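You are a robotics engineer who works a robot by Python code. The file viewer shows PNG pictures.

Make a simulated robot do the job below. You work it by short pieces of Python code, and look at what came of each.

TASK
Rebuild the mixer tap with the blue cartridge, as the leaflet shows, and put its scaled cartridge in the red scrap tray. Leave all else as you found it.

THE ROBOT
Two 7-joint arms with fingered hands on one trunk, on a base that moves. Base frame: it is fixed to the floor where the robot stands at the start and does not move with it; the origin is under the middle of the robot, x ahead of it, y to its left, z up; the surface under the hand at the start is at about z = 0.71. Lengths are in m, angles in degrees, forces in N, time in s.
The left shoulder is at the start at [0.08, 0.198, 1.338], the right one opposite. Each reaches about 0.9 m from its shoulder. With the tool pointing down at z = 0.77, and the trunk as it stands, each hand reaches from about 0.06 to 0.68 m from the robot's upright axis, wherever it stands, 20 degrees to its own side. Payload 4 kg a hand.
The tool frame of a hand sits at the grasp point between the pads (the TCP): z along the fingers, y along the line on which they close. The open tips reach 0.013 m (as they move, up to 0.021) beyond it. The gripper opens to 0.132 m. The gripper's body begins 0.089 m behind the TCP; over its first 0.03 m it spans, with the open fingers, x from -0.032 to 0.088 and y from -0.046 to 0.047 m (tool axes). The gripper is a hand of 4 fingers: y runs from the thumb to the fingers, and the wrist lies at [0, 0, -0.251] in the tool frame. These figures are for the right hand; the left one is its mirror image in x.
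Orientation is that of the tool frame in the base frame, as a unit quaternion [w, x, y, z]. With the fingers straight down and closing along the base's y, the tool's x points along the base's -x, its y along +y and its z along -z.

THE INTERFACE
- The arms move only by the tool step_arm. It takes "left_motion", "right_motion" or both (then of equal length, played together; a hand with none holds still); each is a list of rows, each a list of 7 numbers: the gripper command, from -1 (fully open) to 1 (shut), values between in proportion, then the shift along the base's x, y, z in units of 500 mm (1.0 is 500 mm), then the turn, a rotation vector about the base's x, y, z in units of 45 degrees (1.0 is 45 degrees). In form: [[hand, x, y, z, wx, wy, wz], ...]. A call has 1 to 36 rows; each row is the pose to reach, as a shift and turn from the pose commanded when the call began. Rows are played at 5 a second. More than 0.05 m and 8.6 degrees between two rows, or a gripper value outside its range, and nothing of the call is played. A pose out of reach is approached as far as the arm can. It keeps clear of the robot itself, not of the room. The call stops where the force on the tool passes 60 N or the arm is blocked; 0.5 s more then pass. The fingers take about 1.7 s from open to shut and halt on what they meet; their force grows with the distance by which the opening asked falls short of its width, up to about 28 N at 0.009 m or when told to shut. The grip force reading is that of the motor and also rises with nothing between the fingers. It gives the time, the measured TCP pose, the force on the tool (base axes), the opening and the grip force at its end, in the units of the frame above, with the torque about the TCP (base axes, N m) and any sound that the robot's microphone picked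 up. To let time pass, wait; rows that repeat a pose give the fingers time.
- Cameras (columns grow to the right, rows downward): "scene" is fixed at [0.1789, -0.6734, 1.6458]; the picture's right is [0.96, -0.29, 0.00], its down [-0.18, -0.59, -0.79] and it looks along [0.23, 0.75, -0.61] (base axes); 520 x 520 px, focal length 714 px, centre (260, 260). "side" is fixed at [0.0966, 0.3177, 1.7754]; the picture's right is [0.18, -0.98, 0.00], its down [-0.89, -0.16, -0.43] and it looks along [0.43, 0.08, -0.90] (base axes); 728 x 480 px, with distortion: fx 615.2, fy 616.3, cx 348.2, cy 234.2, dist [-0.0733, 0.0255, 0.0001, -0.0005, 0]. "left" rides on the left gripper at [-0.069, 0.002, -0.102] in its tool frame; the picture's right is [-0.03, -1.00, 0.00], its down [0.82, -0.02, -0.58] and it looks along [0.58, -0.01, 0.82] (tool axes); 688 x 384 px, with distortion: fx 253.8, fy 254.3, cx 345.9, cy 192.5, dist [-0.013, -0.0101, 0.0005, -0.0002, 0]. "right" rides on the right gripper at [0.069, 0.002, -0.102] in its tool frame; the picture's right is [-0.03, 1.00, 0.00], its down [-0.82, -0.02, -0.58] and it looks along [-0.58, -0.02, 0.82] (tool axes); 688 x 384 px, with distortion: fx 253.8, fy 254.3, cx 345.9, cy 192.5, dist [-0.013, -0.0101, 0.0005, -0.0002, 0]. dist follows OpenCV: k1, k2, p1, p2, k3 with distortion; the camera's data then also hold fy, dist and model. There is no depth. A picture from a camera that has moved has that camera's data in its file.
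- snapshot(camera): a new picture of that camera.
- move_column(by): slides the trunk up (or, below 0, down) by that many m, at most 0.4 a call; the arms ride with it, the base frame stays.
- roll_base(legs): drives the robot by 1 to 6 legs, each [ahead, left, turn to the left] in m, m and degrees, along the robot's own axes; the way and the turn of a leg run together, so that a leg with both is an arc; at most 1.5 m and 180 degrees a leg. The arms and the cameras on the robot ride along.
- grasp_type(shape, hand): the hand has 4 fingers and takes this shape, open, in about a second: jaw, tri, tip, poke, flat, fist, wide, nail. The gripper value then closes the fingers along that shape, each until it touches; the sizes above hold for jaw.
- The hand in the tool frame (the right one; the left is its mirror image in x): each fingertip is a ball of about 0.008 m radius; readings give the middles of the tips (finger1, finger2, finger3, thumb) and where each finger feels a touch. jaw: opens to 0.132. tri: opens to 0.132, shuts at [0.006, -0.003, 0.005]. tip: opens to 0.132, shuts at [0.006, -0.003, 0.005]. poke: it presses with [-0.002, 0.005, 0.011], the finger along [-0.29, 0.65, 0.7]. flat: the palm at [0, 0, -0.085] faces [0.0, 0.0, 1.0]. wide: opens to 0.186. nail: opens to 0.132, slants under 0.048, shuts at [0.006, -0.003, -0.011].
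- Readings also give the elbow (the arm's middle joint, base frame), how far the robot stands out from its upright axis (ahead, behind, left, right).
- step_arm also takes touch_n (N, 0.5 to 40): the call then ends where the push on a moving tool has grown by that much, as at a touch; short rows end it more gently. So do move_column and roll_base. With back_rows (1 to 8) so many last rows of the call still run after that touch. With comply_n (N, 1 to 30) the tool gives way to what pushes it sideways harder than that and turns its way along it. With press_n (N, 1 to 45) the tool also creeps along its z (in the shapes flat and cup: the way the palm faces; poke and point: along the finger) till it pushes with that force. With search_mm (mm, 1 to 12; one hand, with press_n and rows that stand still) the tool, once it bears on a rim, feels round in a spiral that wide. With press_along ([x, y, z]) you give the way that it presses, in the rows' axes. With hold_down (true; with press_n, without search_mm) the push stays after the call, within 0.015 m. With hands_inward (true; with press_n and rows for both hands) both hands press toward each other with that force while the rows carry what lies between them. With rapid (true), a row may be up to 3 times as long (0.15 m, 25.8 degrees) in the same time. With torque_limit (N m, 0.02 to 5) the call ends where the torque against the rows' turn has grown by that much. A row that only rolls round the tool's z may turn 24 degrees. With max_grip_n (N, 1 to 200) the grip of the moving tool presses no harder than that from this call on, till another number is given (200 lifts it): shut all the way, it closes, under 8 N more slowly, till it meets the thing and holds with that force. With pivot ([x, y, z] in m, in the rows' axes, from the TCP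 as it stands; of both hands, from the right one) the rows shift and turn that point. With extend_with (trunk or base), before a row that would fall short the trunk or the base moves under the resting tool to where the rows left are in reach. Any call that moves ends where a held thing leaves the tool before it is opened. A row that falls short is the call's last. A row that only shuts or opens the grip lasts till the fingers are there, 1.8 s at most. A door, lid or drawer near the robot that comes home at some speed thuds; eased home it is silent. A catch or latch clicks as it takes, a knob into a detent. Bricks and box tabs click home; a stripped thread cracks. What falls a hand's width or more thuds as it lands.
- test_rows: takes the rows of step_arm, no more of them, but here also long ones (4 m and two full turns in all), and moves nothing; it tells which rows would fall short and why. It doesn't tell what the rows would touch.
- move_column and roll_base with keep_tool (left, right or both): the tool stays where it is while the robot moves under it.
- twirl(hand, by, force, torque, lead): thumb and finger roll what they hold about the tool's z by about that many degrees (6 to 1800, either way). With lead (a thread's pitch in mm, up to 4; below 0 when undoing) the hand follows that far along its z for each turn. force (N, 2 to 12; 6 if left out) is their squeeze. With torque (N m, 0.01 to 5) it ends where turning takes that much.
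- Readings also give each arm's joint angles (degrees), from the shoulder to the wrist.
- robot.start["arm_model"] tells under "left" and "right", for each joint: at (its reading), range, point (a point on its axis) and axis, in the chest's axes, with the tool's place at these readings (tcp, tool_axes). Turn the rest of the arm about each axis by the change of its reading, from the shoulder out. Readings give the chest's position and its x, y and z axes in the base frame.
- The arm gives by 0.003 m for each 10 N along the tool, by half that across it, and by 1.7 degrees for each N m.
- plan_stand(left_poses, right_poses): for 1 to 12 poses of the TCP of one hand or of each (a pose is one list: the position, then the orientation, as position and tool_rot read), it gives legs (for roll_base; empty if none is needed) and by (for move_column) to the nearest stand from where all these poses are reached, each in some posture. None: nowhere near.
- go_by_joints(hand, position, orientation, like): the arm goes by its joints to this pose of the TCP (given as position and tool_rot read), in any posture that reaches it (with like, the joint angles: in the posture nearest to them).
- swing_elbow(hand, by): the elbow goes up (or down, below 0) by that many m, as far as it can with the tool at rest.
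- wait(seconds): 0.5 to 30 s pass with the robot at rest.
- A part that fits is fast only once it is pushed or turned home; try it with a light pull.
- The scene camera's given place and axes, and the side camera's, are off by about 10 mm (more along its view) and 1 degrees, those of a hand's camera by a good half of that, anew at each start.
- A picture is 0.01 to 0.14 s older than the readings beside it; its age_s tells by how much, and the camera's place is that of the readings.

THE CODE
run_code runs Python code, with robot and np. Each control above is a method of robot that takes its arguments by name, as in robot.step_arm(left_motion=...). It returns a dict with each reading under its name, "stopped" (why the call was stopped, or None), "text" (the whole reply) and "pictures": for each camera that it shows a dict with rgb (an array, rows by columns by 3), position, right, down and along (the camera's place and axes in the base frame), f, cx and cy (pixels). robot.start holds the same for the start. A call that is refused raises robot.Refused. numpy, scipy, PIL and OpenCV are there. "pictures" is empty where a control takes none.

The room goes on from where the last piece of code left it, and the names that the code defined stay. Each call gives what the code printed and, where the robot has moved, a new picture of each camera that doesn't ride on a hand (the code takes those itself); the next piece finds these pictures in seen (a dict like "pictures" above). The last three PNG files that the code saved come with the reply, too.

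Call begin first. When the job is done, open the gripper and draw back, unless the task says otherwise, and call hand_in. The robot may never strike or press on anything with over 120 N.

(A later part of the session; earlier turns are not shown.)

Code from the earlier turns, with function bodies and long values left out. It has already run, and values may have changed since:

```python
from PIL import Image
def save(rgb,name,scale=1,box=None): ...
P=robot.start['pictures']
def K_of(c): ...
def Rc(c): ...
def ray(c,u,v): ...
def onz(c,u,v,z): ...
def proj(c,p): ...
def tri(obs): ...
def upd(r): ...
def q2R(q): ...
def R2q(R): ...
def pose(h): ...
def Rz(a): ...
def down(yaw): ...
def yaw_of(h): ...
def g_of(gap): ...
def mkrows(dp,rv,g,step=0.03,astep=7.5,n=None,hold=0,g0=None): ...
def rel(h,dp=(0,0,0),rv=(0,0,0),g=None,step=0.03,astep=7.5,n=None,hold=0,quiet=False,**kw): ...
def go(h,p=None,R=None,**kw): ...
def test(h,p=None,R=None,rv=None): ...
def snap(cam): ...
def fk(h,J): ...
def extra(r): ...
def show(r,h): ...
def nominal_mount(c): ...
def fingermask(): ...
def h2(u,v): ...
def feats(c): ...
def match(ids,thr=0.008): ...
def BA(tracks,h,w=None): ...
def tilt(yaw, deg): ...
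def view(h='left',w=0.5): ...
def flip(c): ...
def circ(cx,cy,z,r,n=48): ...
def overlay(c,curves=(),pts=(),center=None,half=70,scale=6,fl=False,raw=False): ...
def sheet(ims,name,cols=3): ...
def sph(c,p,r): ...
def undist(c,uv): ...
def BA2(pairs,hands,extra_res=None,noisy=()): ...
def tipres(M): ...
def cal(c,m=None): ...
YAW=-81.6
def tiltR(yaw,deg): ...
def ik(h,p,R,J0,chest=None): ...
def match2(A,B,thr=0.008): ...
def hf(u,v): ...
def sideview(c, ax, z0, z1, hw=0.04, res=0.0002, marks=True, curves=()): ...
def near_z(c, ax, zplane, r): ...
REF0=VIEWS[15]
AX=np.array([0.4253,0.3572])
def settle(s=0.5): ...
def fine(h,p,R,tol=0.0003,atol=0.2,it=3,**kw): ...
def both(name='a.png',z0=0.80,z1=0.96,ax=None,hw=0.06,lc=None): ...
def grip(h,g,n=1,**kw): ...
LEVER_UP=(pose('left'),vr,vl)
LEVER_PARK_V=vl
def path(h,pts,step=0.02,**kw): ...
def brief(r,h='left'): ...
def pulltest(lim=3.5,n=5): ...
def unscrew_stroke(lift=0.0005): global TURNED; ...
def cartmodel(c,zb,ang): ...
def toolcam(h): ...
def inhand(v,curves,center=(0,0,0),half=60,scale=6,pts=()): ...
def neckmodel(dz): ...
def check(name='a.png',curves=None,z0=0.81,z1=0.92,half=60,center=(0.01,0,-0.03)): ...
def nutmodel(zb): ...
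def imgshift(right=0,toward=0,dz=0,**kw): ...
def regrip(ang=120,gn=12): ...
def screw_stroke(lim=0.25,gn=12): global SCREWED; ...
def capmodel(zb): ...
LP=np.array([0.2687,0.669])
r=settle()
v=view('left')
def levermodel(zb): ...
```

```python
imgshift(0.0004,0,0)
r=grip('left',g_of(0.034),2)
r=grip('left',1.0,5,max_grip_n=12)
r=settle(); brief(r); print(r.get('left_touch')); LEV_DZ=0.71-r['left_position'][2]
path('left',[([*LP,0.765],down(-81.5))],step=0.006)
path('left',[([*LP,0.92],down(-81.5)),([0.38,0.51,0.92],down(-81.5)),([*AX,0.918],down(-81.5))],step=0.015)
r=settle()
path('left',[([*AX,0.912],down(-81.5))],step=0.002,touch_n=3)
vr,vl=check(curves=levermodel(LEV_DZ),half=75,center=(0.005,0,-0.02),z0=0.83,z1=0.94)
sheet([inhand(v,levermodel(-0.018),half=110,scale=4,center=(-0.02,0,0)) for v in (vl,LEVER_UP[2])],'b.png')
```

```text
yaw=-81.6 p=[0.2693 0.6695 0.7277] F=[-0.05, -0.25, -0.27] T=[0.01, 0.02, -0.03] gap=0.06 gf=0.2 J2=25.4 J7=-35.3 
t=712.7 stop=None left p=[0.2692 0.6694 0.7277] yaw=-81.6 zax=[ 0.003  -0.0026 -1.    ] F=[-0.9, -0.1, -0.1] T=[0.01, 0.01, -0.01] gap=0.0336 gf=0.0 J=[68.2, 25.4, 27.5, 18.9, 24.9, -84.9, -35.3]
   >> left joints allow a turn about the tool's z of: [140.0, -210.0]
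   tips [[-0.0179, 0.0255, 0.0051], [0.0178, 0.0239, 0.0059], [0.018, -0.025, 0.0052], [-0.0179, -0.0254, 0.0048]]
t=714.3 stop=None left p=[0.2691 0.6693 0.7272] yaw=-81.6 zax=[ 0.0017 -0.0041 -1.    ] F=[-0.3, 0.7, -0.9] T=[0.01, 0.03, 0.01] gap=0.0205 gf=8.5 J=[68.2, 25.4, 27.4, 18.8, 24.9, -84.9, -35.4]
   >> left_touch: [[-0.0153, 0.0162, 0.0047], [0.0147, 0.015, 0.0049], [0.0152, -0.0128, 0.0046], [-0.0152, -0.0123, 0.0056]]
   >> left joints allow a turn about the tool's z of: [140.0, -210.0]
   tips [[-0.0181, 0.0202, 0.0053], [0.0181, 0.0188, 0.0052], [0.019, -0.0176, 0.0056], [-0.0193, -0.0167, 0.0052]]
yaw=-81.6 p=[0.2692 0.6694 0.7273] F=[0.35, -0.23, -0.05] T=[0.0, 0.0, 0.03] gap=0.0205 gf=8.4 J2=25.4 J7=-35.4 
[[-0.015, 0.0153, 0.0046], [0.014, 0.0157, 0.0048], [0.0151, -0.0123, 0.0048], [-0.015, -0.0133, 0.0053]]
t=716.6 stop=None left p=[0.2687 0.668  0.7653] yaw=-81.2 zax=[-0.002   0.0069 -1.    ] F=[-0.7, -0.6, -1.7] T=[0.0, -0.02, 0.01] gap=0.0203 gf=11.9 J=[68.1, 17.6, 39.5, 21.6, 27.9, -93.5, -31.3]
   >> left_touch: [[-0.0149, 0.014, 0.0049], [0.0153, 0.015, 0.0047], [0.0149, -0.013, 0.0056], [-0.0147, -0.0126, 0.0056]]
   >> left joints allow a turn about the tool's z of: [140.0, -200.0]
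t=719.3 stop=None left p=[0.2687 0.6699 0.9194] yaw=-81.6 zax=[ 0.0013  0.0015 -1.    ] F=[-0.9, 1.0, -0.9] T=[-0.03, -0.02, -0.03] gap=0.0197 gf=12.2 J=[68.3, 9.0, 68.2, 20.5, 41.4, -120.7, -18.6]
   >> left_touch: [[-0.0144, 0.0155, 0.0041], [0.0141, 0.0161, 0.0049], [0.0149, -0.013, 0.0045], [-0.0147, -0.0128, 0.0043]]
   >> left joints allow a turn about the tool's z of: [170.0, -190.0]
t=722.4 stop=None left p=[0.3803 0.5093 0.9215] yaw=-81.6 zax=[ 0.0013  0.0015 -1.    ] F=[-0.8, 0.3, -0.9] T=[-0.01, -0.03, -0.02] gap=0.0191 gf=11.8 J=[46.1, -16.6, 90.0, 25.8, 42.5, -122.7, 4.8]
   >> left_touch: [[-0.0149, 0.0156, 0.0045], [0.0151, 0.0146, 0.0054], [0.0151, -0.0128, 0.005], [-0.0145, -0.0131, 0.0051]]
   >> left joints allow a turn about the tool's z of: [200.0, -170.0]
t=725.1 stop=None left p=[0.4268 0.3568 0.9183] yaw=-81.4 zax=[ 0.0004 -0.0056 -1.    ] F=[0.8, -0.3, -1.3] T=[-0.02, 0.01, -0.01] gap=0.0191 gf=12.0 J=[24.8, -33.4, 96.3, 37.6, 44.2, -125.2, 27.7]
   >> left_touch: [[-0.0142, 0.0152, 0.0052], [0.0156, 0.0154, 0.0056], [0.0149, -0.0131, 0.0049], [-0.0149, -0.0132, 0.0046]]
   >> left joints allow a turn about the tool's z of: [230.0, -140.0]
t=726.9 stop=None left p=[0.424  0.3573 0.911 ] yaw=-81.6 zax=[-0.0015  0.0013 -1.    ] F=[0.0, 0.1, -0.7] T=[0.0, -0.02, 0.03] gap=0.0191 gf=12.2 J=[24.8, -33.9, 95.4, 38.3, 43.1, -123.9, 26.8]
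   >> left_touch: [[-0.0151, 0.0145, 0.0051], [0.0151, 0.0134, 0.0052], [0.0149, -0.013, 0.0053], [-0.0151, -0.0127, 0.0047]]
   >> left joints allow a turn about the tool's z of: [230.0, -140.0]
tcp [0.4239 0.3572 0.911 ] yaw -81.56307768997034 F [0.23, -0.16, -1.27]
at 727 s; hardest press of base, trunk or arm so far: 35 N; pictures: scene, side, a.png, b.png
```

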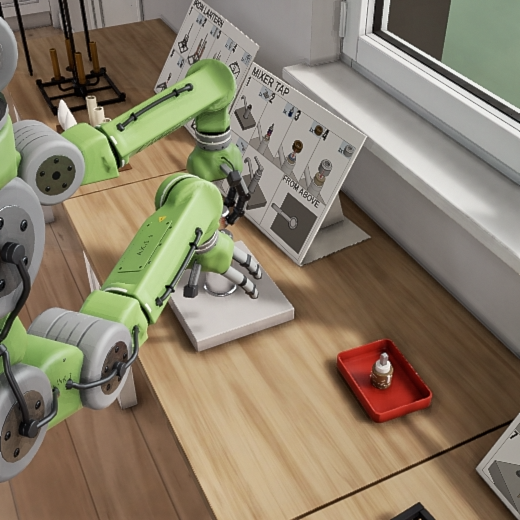

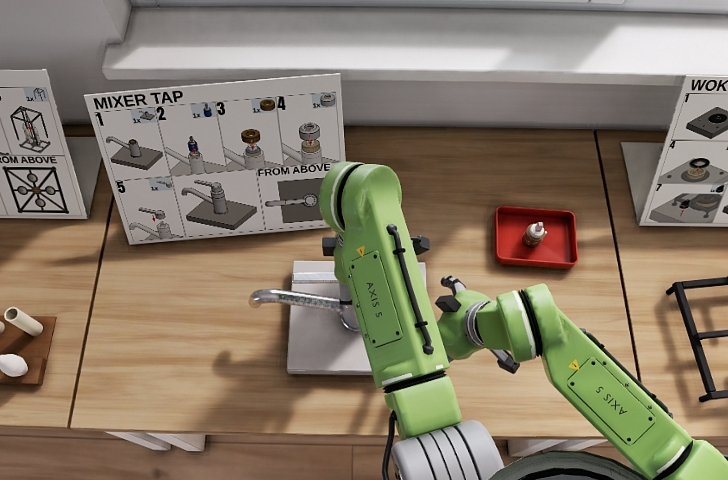

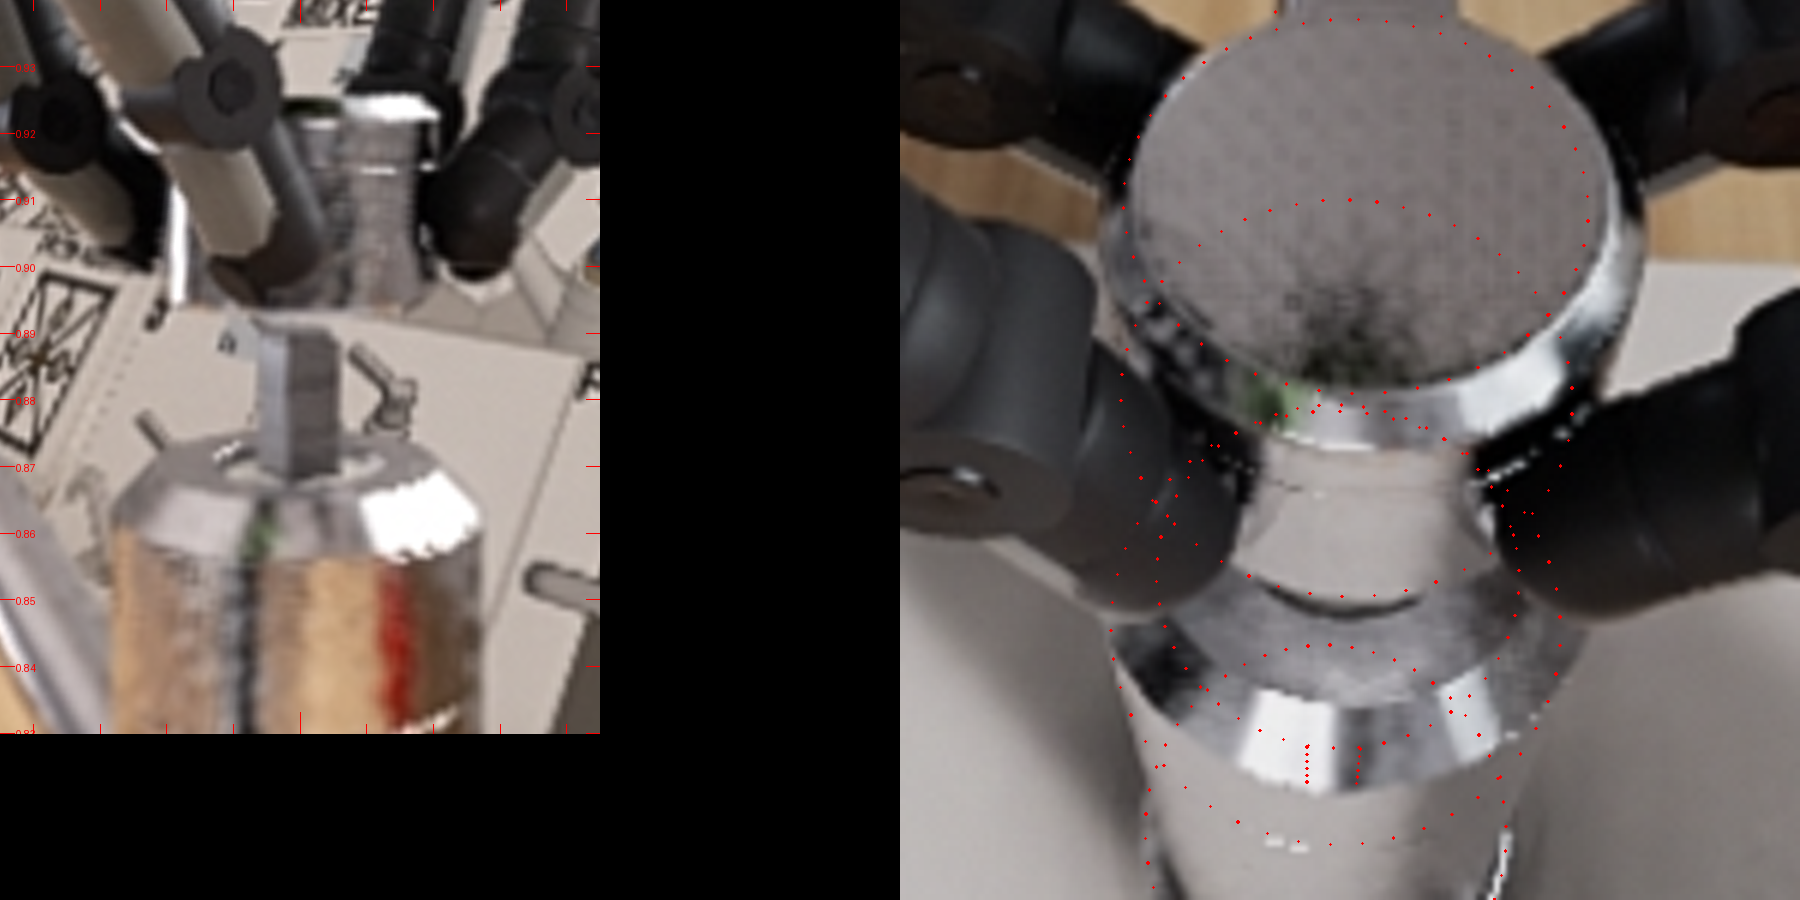

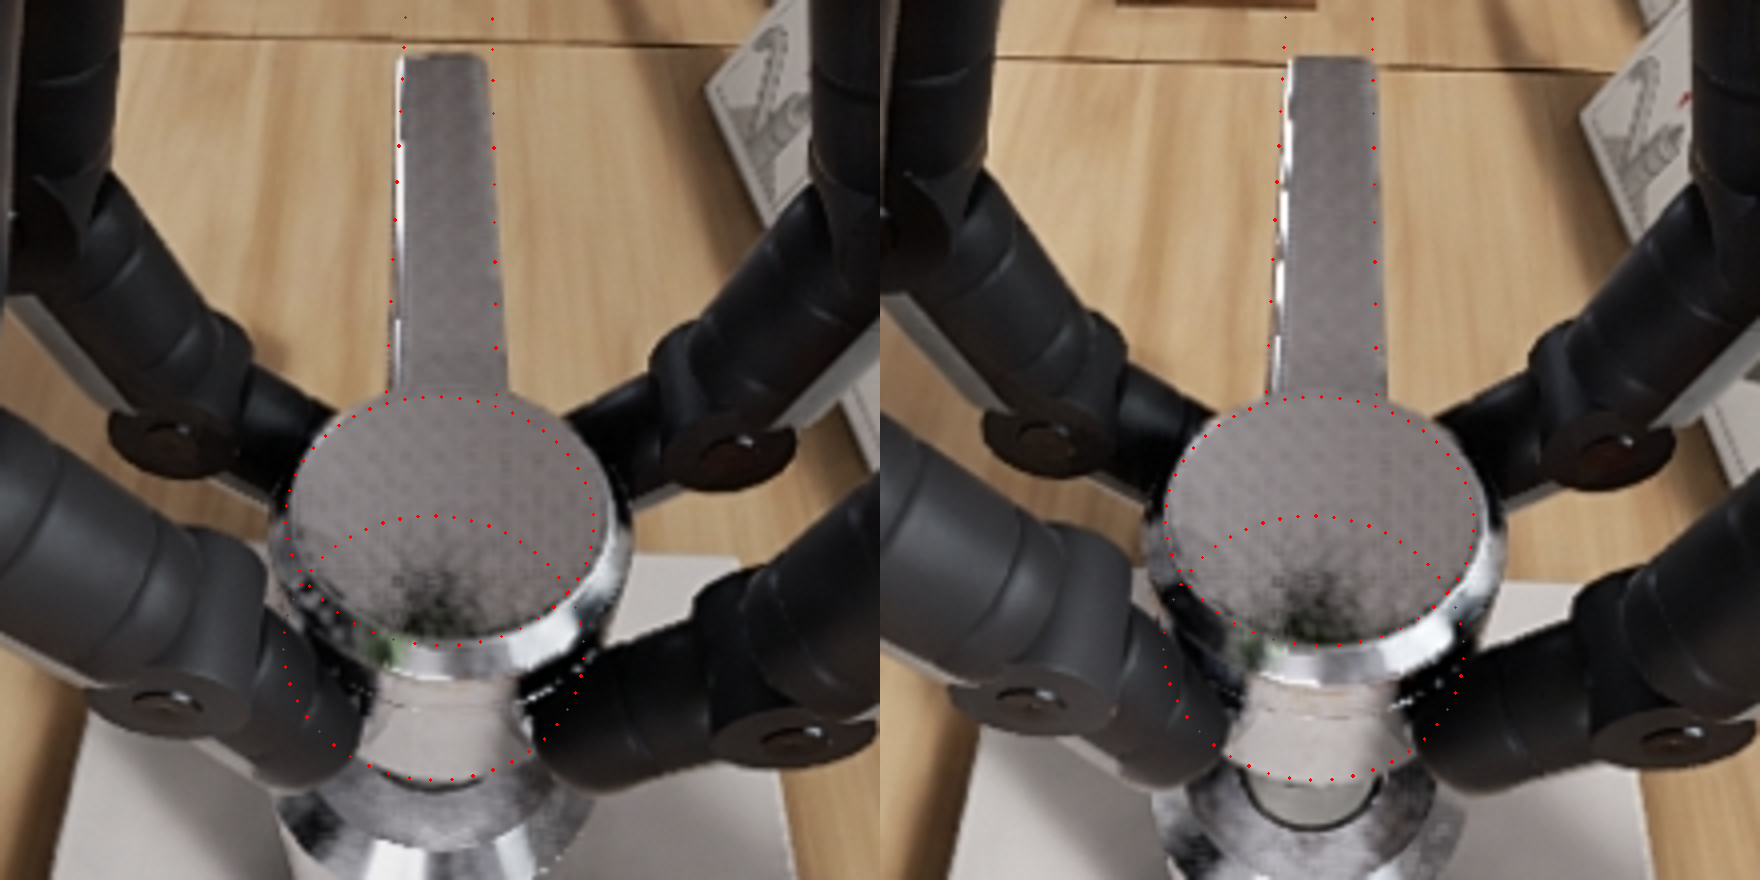

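```python
r=rel('left',[-0.0001,0.0005,-0.001],rv=[0,0,-0.9],n=1,hold=2,quiet=True); brief(r)
r=rel('left',[0,0,-0.024],step=0.001,touch_n=3.5,quiet=True); brief(r); print(r.get('left_touch'))
vr,vl=check(curves=[],half=75,center=(0.005,0,-0.01),z0=0.83,z1=0.94)
```

```text
yaw=-82.3 p=[0.4248 0.3575 0.9083] F=[-0.15, 0.38, -0.97] T=[-0.02, 0.02, 0.01] gap=0.0188 gf=11.7 J2=-34.1 J7=25.8 
yaw=-82.3 p=[0.4252 0.3585 0.9006] F=[0.2, -1.5, -2.3] T=[-0.05, 0.03, 0.0] gap=0.0194 gf=11.9 J2=-33.9 J7=24.9 stopped in row 11 (left hand): the force on the tool changed by as much as was asked; the commanded pose now lies on the row's line, as far along as the tool got
[[-0.015, 0.0154, 0.004], [0.0154, 0.0145, 0.0053], [0.0148, -0.0132, 0.0052], [-0.0154, -0.0136, 0.0048]]
tcp [0.4253 0.3585 0.9007] yaw -82.296766301937 F [-0.27, -1.47, -1.7]
at 732 s; hardest press of base, trunk or arm so far: 35 N; pictures: scene, side, a.png
```

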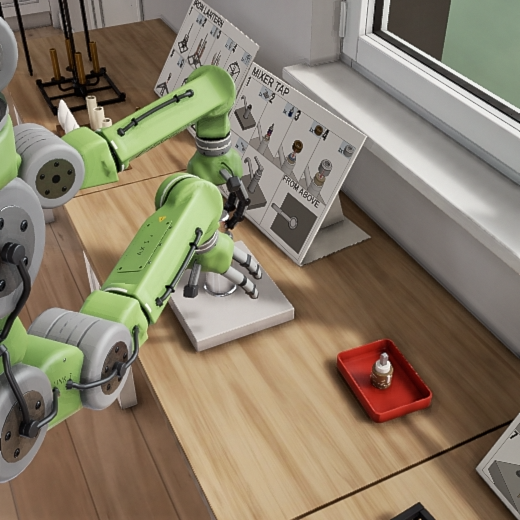

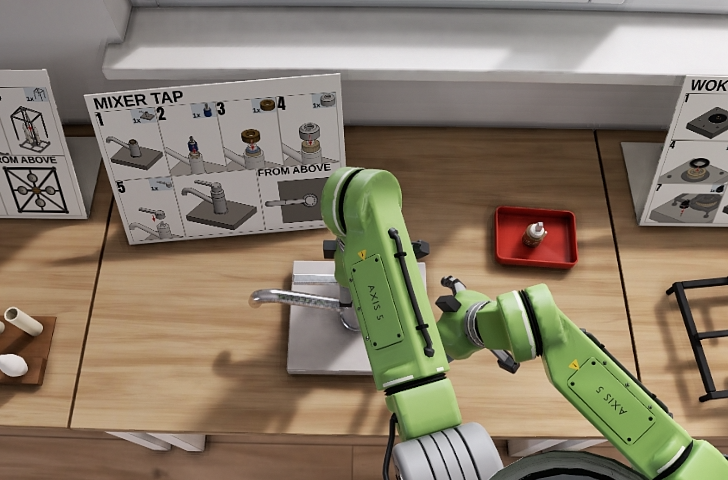

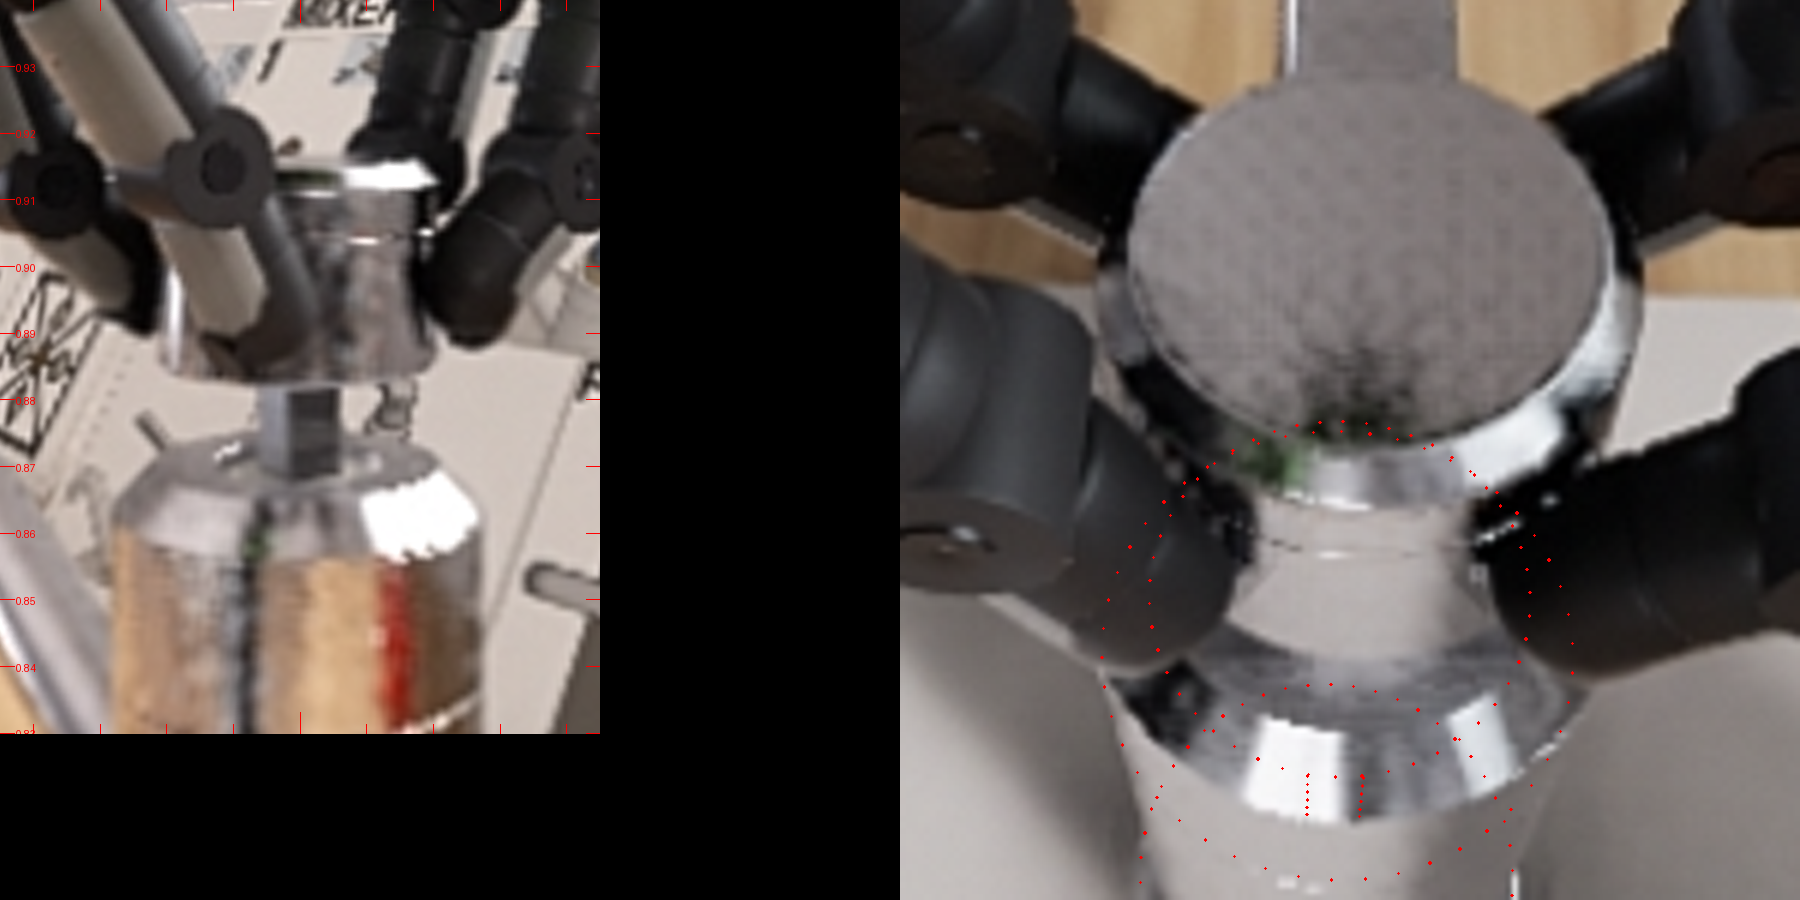

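```python
r=rel('left',[0,-0.0005,0],n=1,hold=3,quiet=True); brief(r)
r=rel('left',[0,0,-0.016],step=0.001,touch_n=8,quiet=True); brief(r); print(r.get('left_touch'))
vr,vl=check(curves=[],half=75,center=(0.005,0,-0.01),z0=0.83,z1=0.94)
```

```text
yaw=-82.3 p=[0.4259 0.3572 0.9021] F=[-1.27, -1.27, -1.7] T=[-0.04, 0.02, 0.0] gap=0.0195 gf=11.8 J2=-33.7 J7=25.1 
yaw=-82.3 p=[0.4242 0.3578 0.8877] F=[-1.5, -1.0, 3.3] T=[-0.04, 0.03, 0.0] gap=0.0199 gf=11.9 J2=-33.1 J7=23.6  heard: snap
[[-0.0152, 0.0152, 0.0033], [0.0148, 0.0142, 0.0049], [0.0148, -0.0131, 0.0046], [-0.0145, -0.013, 0.0055]]
tcp [0.4242 0.3578 0.8878] yaw -82.296766301937 F [-1.45, -0.04, 3.39]
at 737 s; hardest press of base, trunk or arm so far: 35 N; pictures: scene, side, a.png
```

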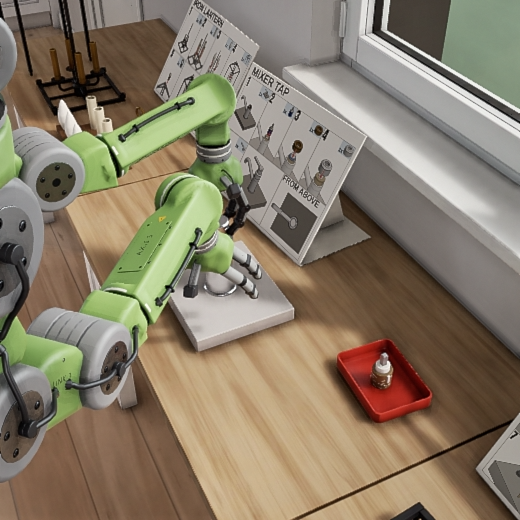

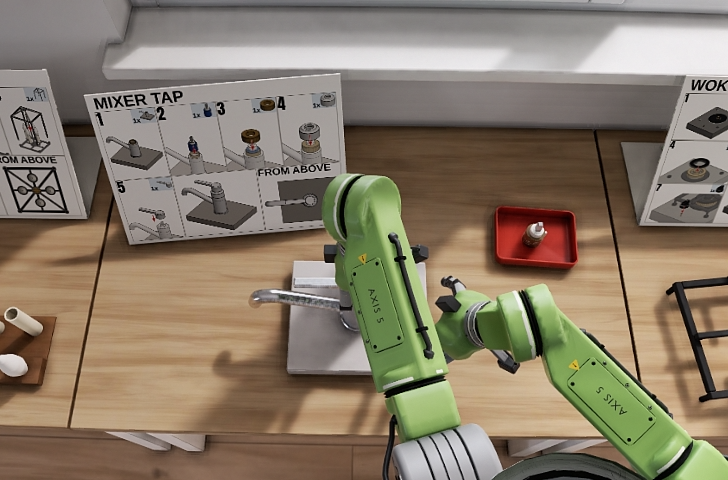

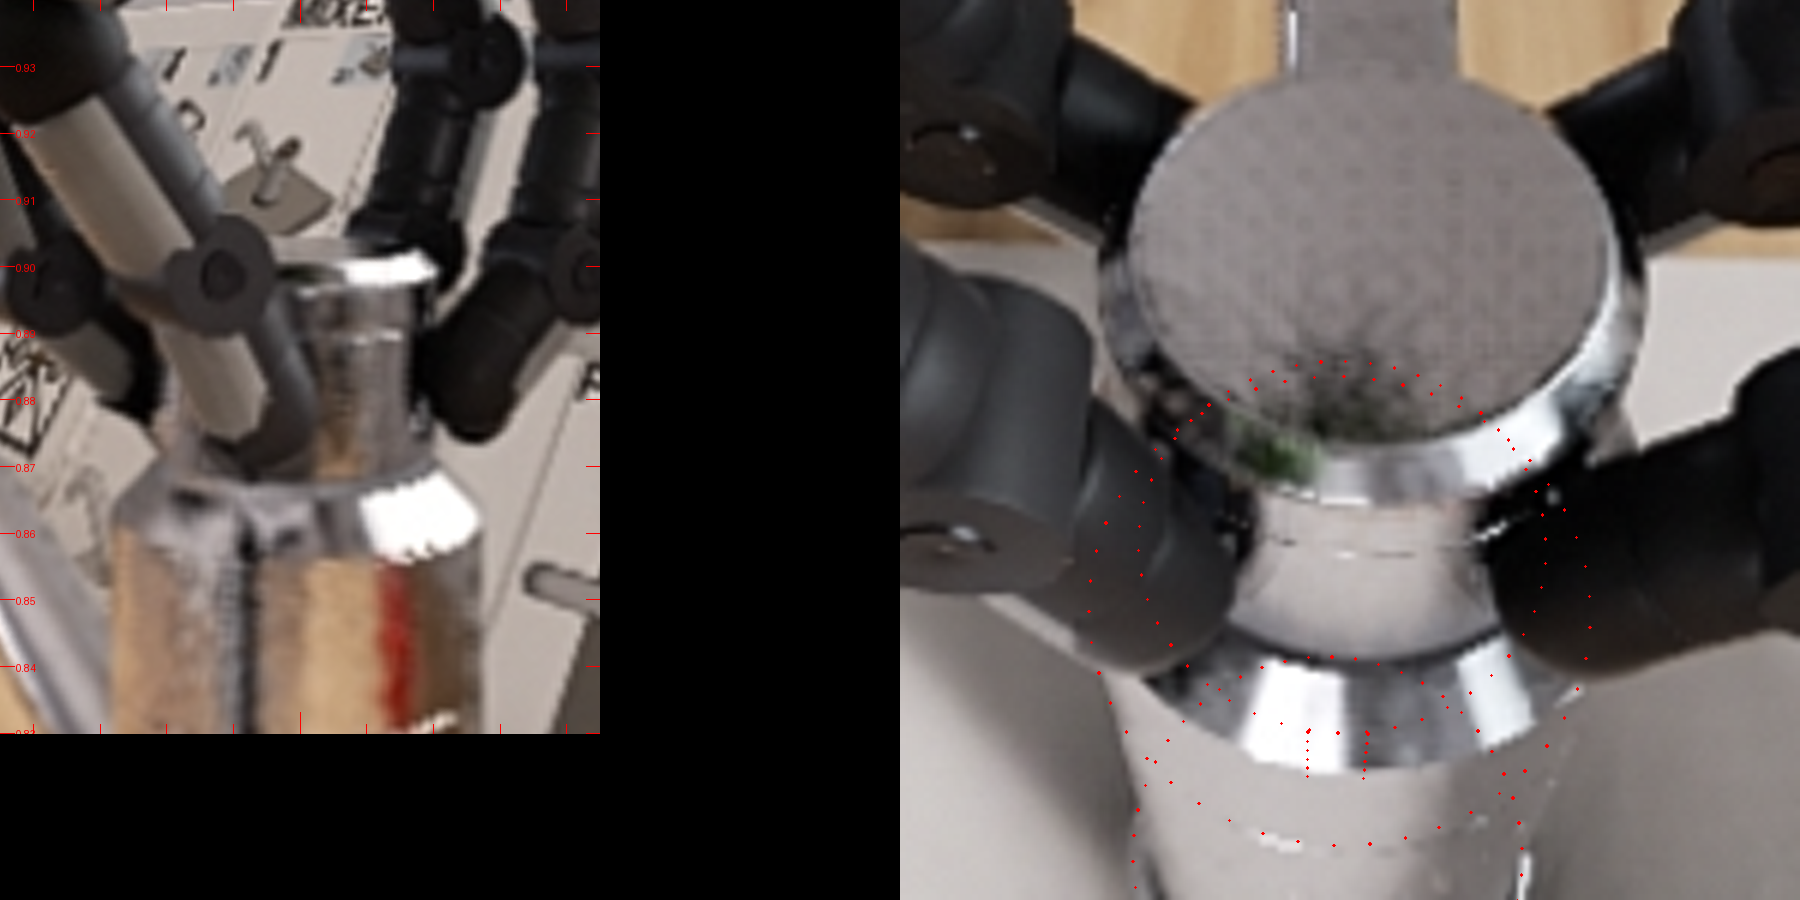

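```python
for k in range(7):
    r=rel('left',[0,0,0.0009],n=1,hold=3,quiet=True); brief(r)
    if r['left_mean force'][2]<-2.8: break
r=rel('left',[0,0,-0.004],n=3,hold=2,quiet=True); brief(r)
r=rel('left',[0,0,0.0015],n=1,hold=2,quiet=True); brief(r)
r=grip('left',g_of(0.04),2); r=grip('left',g_of(0.075),2)
vr=view('right'); vl=view('left',0)
sheet([sideview(v,AX,0.80,0.92,hw=0.045,res=0.00015) for v in (REF0,vr)],'b.png')
r=upd(robot.move_column(by=0.055)); show(r,'left'); show(r,'right'); print(r['chest position'])
vl=view('left'); save(flip(vl),'a.png',2)
```

```text
yaw=-82.5 p=[0.4243 0.3578 0.8878] F=[-2.54, -0.04, 2.62] T=[-0.03, 0.02, 0.0] gap=0.0195 gf=12.1 J2=-33.0 J7=23.7 
yaw=-82.3 p=[0.4243 0.3578 0.8879] F=[-2.36, -0.02, 0.9] T=[-0.04, 0.02, 0.01] gap=0.02 gf=12.1 J2=-33.0 J7=23.8 
yaw=-82.5 p=[0.4243 0.3578 0.8882] F=[-2.33, 0.39, -1.73] T=[-0.01, 0.06, -0.01] gap=0.0202 gf=11.8 J2=-33.2 J7=23.8 
yaw=-82.5 p=[0.4243 0.3578 0.8882] F=[-2.4, 0.25, -2.32] T=[-0.05, 0.07, -0.01] gap=0.0201 gf=11.4 J2=-33.2 J7=23.8 
yaw=-82.3 p=[0.4234 0.3577 0.8887] F=[-2.28, 0.05, -4.78] T=[-0.06, 0.04, 0.0] gap=0.0201 gf=12.5 J2=-33.2 J7=23.8 
yaw=-82.5 p=[0.4235 0.3577 0.8883] F=[-2.96, -1.19, 2.28] T=[-0.03, 0.05, -0.03] gap=0.0199 gf=12.1 J2=-33.1 J7=23.5 
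yaw=-82.5 p=[0.4236 0.3577 0.8884] F=[-3.69, -0.68, -0.62] T=[-0.04, 0.08, -0.02] gap=0.02 gf=11.8 J2=-33.0 J7=23.7 
t=748.0 stop=None left p=[0.4251 0.3573 0.8871] yaw=-82.5 zax=[-0.0006  0.0085 -1.    ] F=[-0.3, 0.1, -0.8] T=[0.01, 0.0, 0.03] gap=0.0401 gf=0.1 J=[24.6, -33.1, 91.5, 38.9, 40.4, -119.7, 23.7]
   >> left joints allow a turn about the tool's z of: [220.0, -150.0]
   tips [[-0.0189, 0.0276, 0.0061], [0.0177, 0.0284, 0.0054], [0.018, -0.0275, 0.0056], [-0.0187, -0.0279, 0.0049]]
t=749.2 stop=None left p=[0.4251 0.3573 0.8871] yaw=-82.5 zax=[-0.0006  0.0085 -1.    ] F=[-0.8, 0.2, 0.5] T=[-0.01, 0.01, -0.01] gap=0.0743 gf=0.2 J=[24.6, -33.1, 91.5, 38.9, 40.4, -119.8, 23.7]
   >> left joints allow a turn about the tool's z of: [220.0, -150.0]
   tips [[-0.0179, 0.0445, 0.0058], [0.0172, 0.0452, 0.0045], [0.0177, -0.0448, 0.0053], [-0.0185, -0.0451, 0.0047]]
t=751.0 stop=None left p=[0.4248 0.3573 0.9423] yaw=-82.5 zax=[ 0.0011  0.0043 -1.    ] F=[0.3, 0.0, 0.0] T=[0.0, 0.0, -0.02] gap=0.0744 gf=0.0 J=[24.6, -32.8, 90.8, 39.9, 40.9, -120.6, 24.2]
t=751.0 stop=None right p=[0.3847 0.2426 0.9207] yaw=61.8 zax=[ 0.1994  0.3849 -0.9012] F=[0.4, -0.1, -0.4] T=[-0.02, -0.02, 0.01] gap=0.1319 gf=0.1 J=[-53.5, -11.1, 60.7, 47.9, 159.4, 85.5, 56.6]
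[0.0021, 0.0014, 1.389]
at 752 s; hardest press of base, trunk or arm so far: 35 N; pictures: scene, side, b.png, a.png
```

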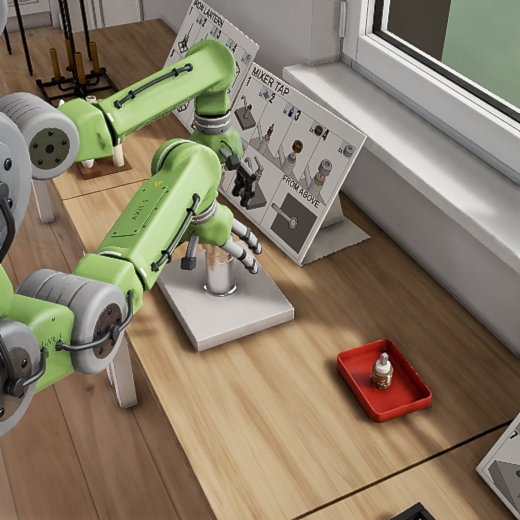

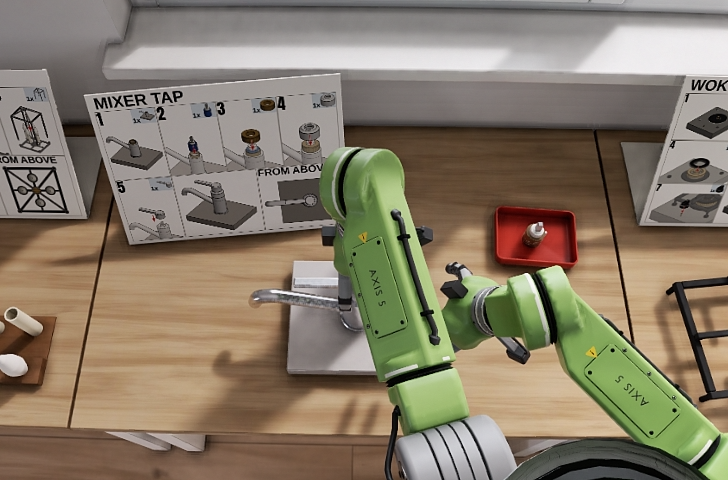

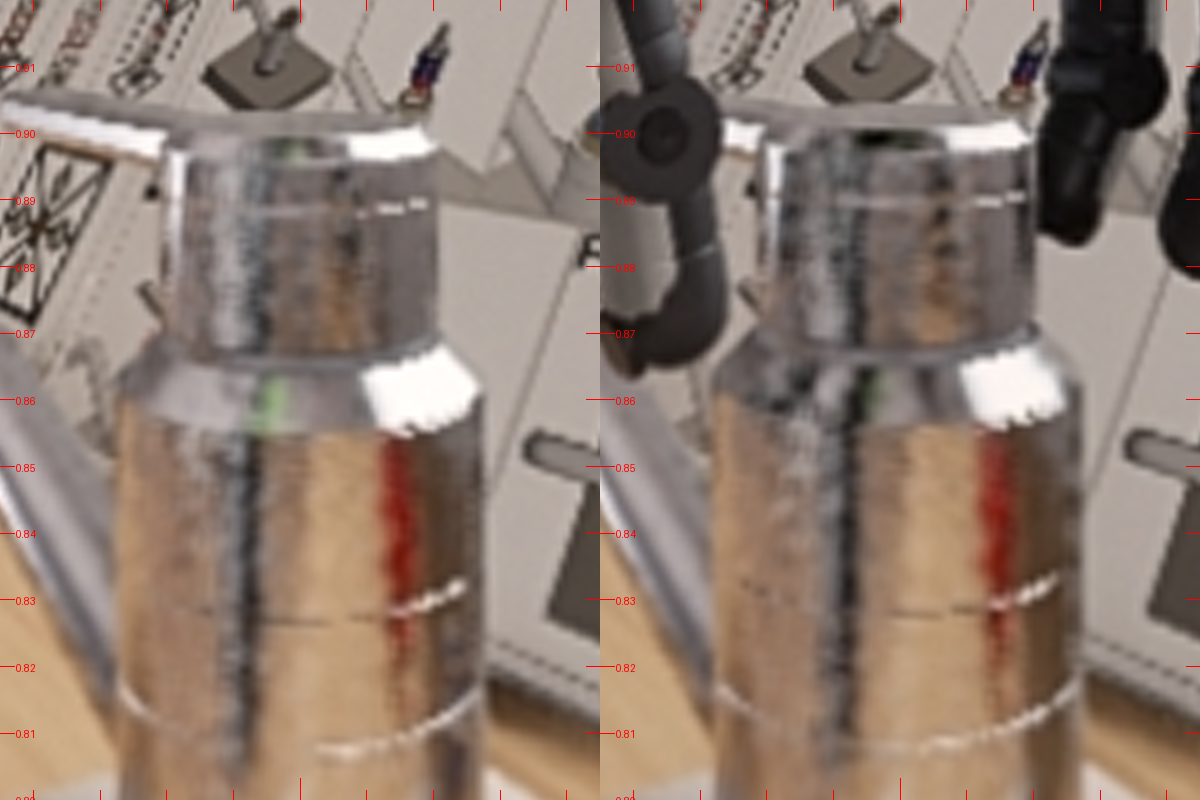

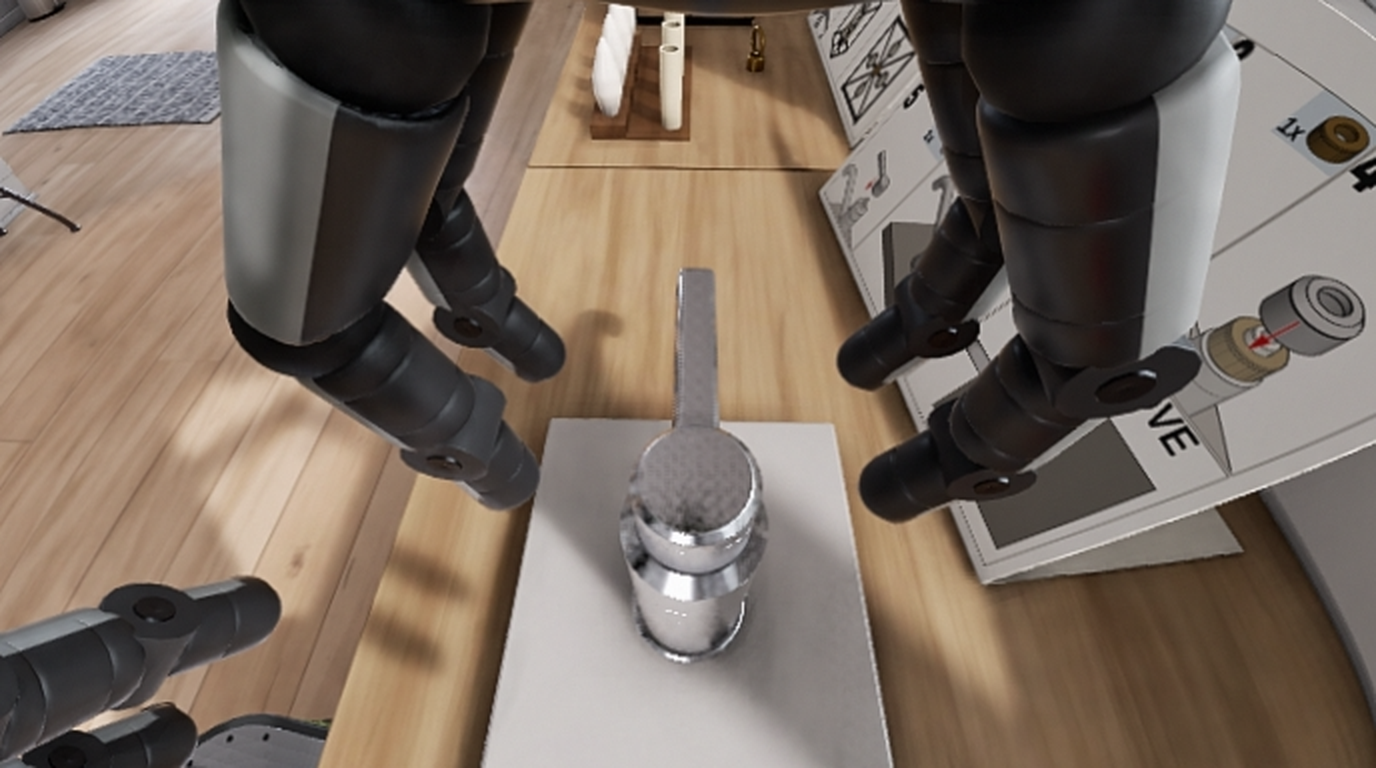

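```python
path('right',[([0.41,0.12,0.94],tiltR(55,15)),([0.45,-0.03,0.94],tiltR(50,10))])
path('left',[([0.46,0.40,0.975],down(YAW)),([0.40,0.54,0.98],down(YAW)),([0.29,0.67,0.98],down(YAW))],g=-1.0)
r=settle(2); print(r['text'])
s=snap('side'); c=snap('scene')
a=Image.fromarray(np.asarray(P['side']['rgb']).astype(np.uint8)).crop((230,170,600,400)).resize((1110,690),Image.LANCZOS)
b=Image.fromarray(np.asarray(s['rgb']).astype(np.uint8)).crop((230,170,600,400)).resize((1110,690),Image.LANCZOS)
sheet([a,b],'a.png',1)
vr=view('right',0); save(flip(vr),'b.png',2)
```

```text
t=753.3 stop=None right p=[0.4093 0.119  0.9402] yaw=55.1 zax=[ 0.1472  0.2153 -0.9654] F=[-0.1, 0.4, -0.4] T=[0.0, 0.01, 0.01] gap=0.1319 gf=0.1 J=[-42.0, -23.2, 72.8, 52.9, 149.8, 106.2, 43.7]
   >> right joints allow a turn about the tool's z of: [130.0, -220.0]
t=755.5 stop=None right p=[ 0.4511 -0.0304  0.9381] yaw=50.1 zax=[ 0.114   0.1325 -0.9846] F=[-0.3, -0.4, 0.2] T=[0.0, -0.03, 0.01] gap=0.1319 gf=0.0 J=[-21.4, -31.5, 78.3, 54.8, 147.4, 113.4, 24.6]
   >> right joints allow a turn about the tool's z of: [150.0, -200.0]
t=756.7 stop=None left p=[0.4595 0.4006 0.9741] yaw=-82.0 zax=[ 0.0021 -0.0098 -1.    ] F=[0.2, -0.2, -0.5] T=[-0.02, 0.01, 0.02] gap=0.1311 gf=0.0 J=[28.4, -16.3, 85.0, 33.3, 46.0, -127.6, 25.2]
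   >> left joints allow a turn about the tool's z of: [220.0, -150.0]
t=758.9 stop=None left p=[0.4005 0.5388 0.9815] yaw=-81.4 zax=[-0.0002  0.0028 -1.    ] F=[0.8, -0.1, 0.1] T=[0.04, 0.02, -0.04] gap=0.131 gf=0.0 J=[46.9, -3.8, 76.5, 30.3, 46.2, -129.0, 8.1]
   >> left joints allow a turn about the tool's z of: [200.0, -170.0]
t=761.2 stop=None left p=[0.2895 0.6705 0.9801] yaw=-81.4 zax=[-0.0002  0.0028 -1.    ] F=[0.8, 0.0, 0.3] T=[-0.01, -0.04, 0.04] gap=0.131 gf=0.1 J=[66.1, 12.6, 62.2, 26.2, 44.0, -125.4, -13.4]
   >> left joints allow a turn about the tool's z of: [170.0, -190.0]
t: 763.2
left_position: [0.2893, 0.6701, 0.9787]
left_tool_rot: [-0.001, 0.652, 0.758, 0.001]
left_contact_force: [-0.6, -0.3, 0.3]
left_mean force: [0.04, 0.0, 0.21]
left_wrist_torque: [0.02, -0.01, 0.0]
left_finger_gap: 0.131
left_gripper_force: 0.2
left_shape: jaw
left_fingertips: [[-0.0177, 0.074, 0.0046], [0.0185, 0.0735, 0.0054], [0.0182, -0.074, 0.0055], [-0.0183, -0.0729, 0.0047]]
left_joint angles: [66.2, 12.4, 62.2, 26.3, 44.0, -125.4, -13.5]
left_elbow: [0.1618, 0.3867, 1.2118]
right_position: [0.4504, -0.0306, 0.9389]
right_tool_rot: [0.079, -0.422, 0.903, 0.035]
right_contact_force: [0.0, 0.2, -1.4]
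right_mean force: [-0.09, -0.06, 0.09]
right_wrist_torque: [-0.01, 0.02, -0.03]
right_finger_gap: 0.1319
right_gripper_force: 0.0
right_shape: jaw
right_fingertips: [[0.0176, 0.074, 0.0057], [-0.0186, 0.0739, 0.0052], [-0.0174, -0.073, 0.0051], [0.0184, -0.0737, 0.0045]]
right_joint angles: [-21.3, -32.7, 81.6, 53.2, 147.0, 114.1, 24.2]
right_elbow: [0.1353, -0.1756, 1.158]
trunk travel left (down, up): [-0.793, 0.047]
robot x, y, heading: [-0.0032, 0.0012, -0.0]
stands out: [0.532, 0.275, 0.727, 0.301]
chest position: [0.0012, 0.0027, 1.383]
chest axes: [[1.0, 0.0, -0.0014], [0.0, 1.0, -0.0016], [0.0014, 0.0016, 1.0]]
hardest press of base, trunk or arm so far: 35 N
stops so far: 4
at 763 s; hardest press of base, trunk or arm so far: 35 N; pictures: scene, side, a.png, b.png
```

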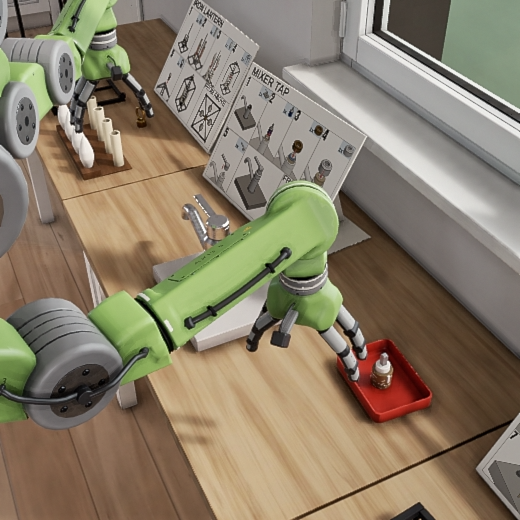

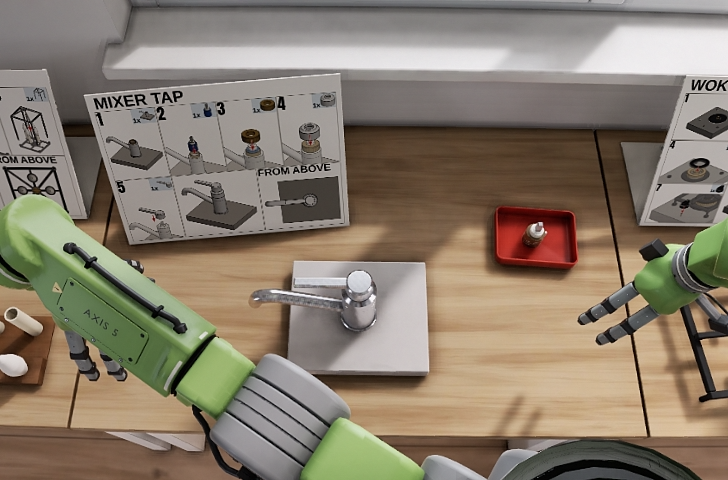

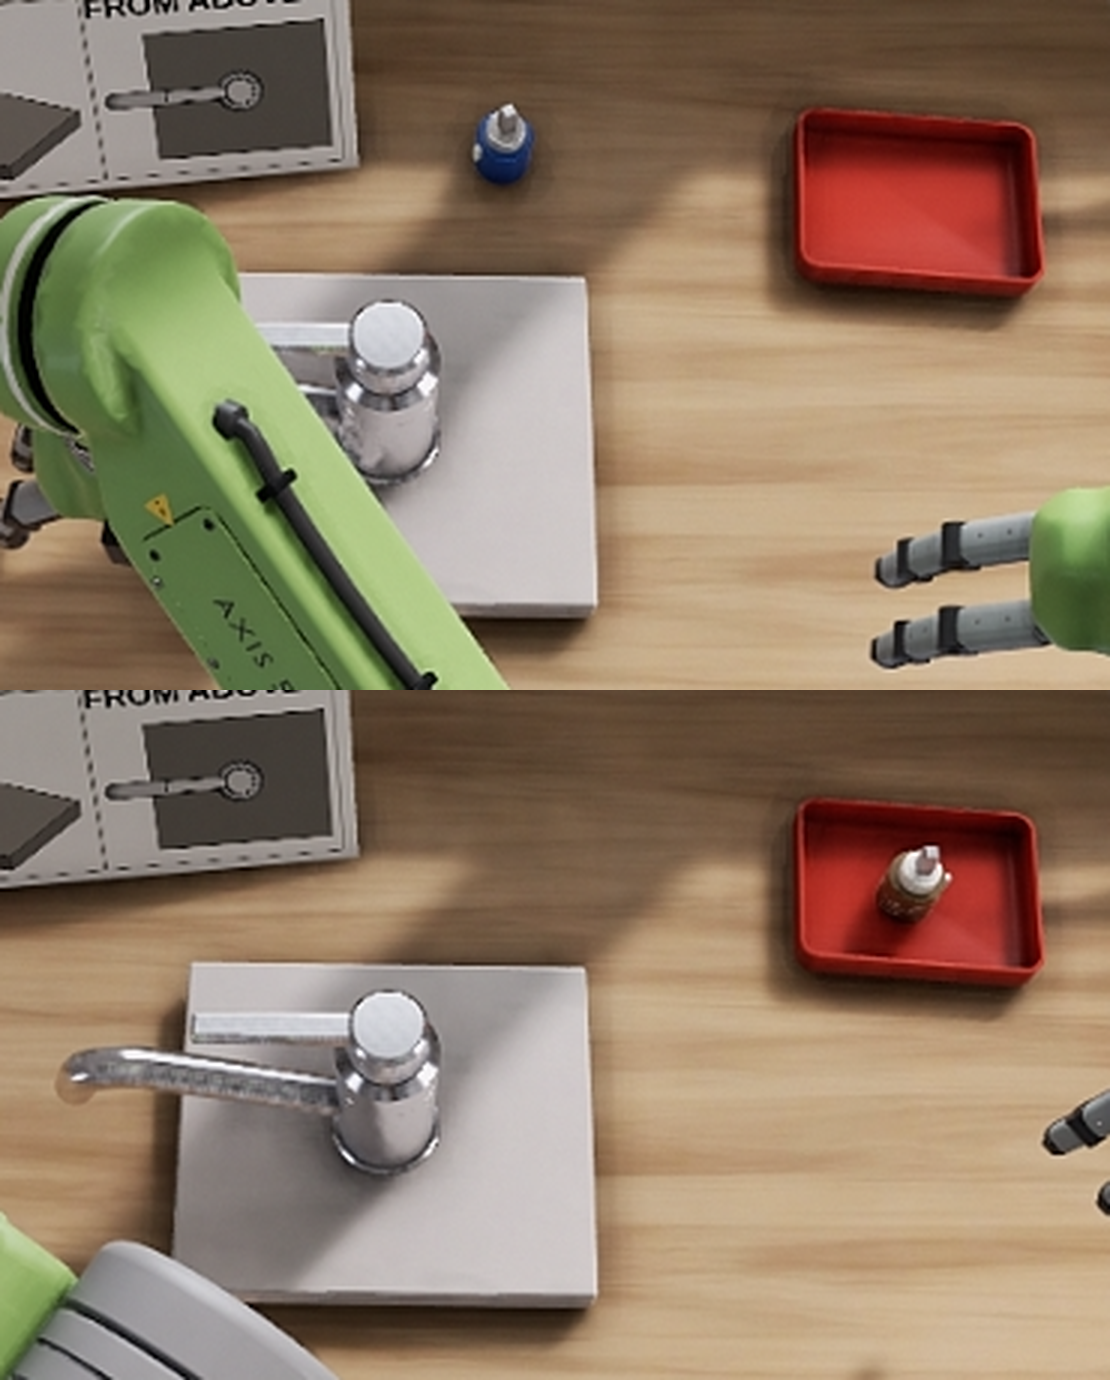

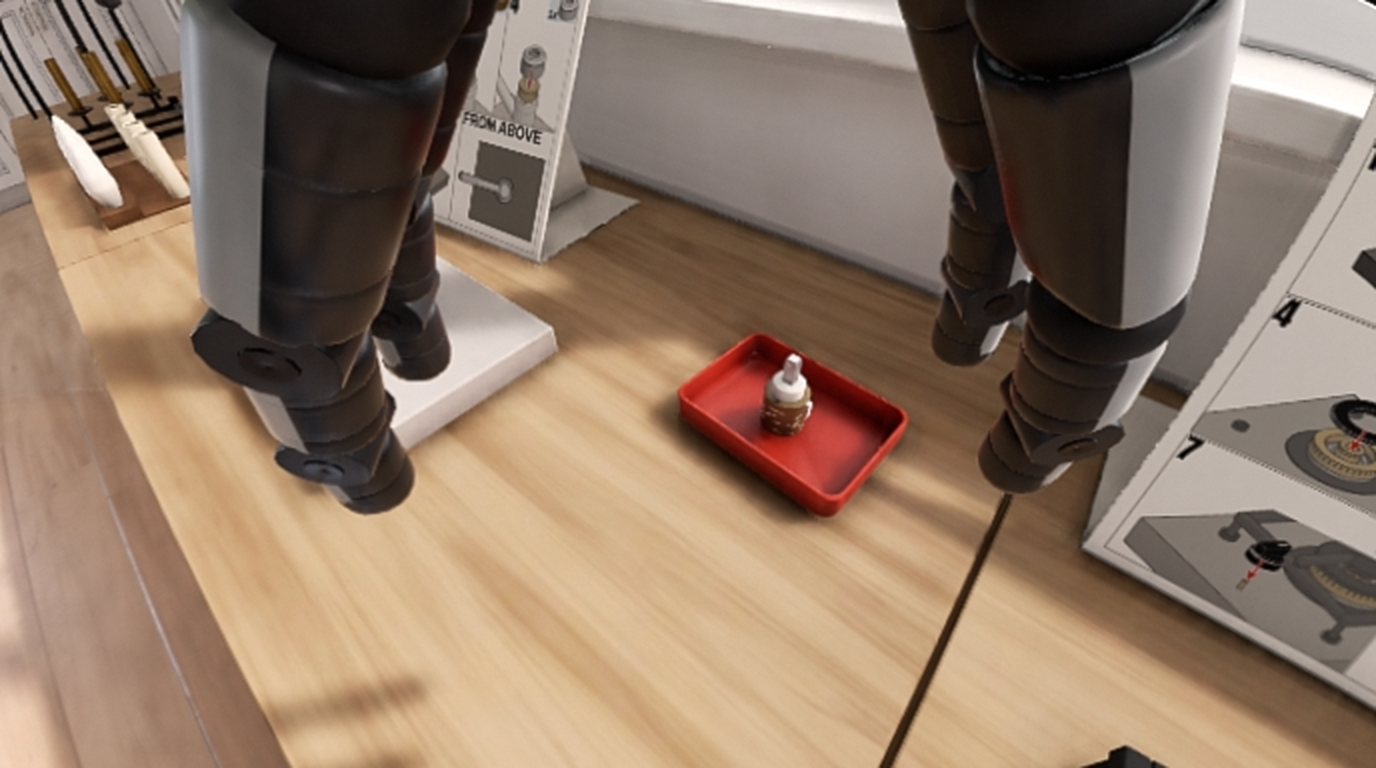

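Request:
hand_in()

```text
Handed in.
```

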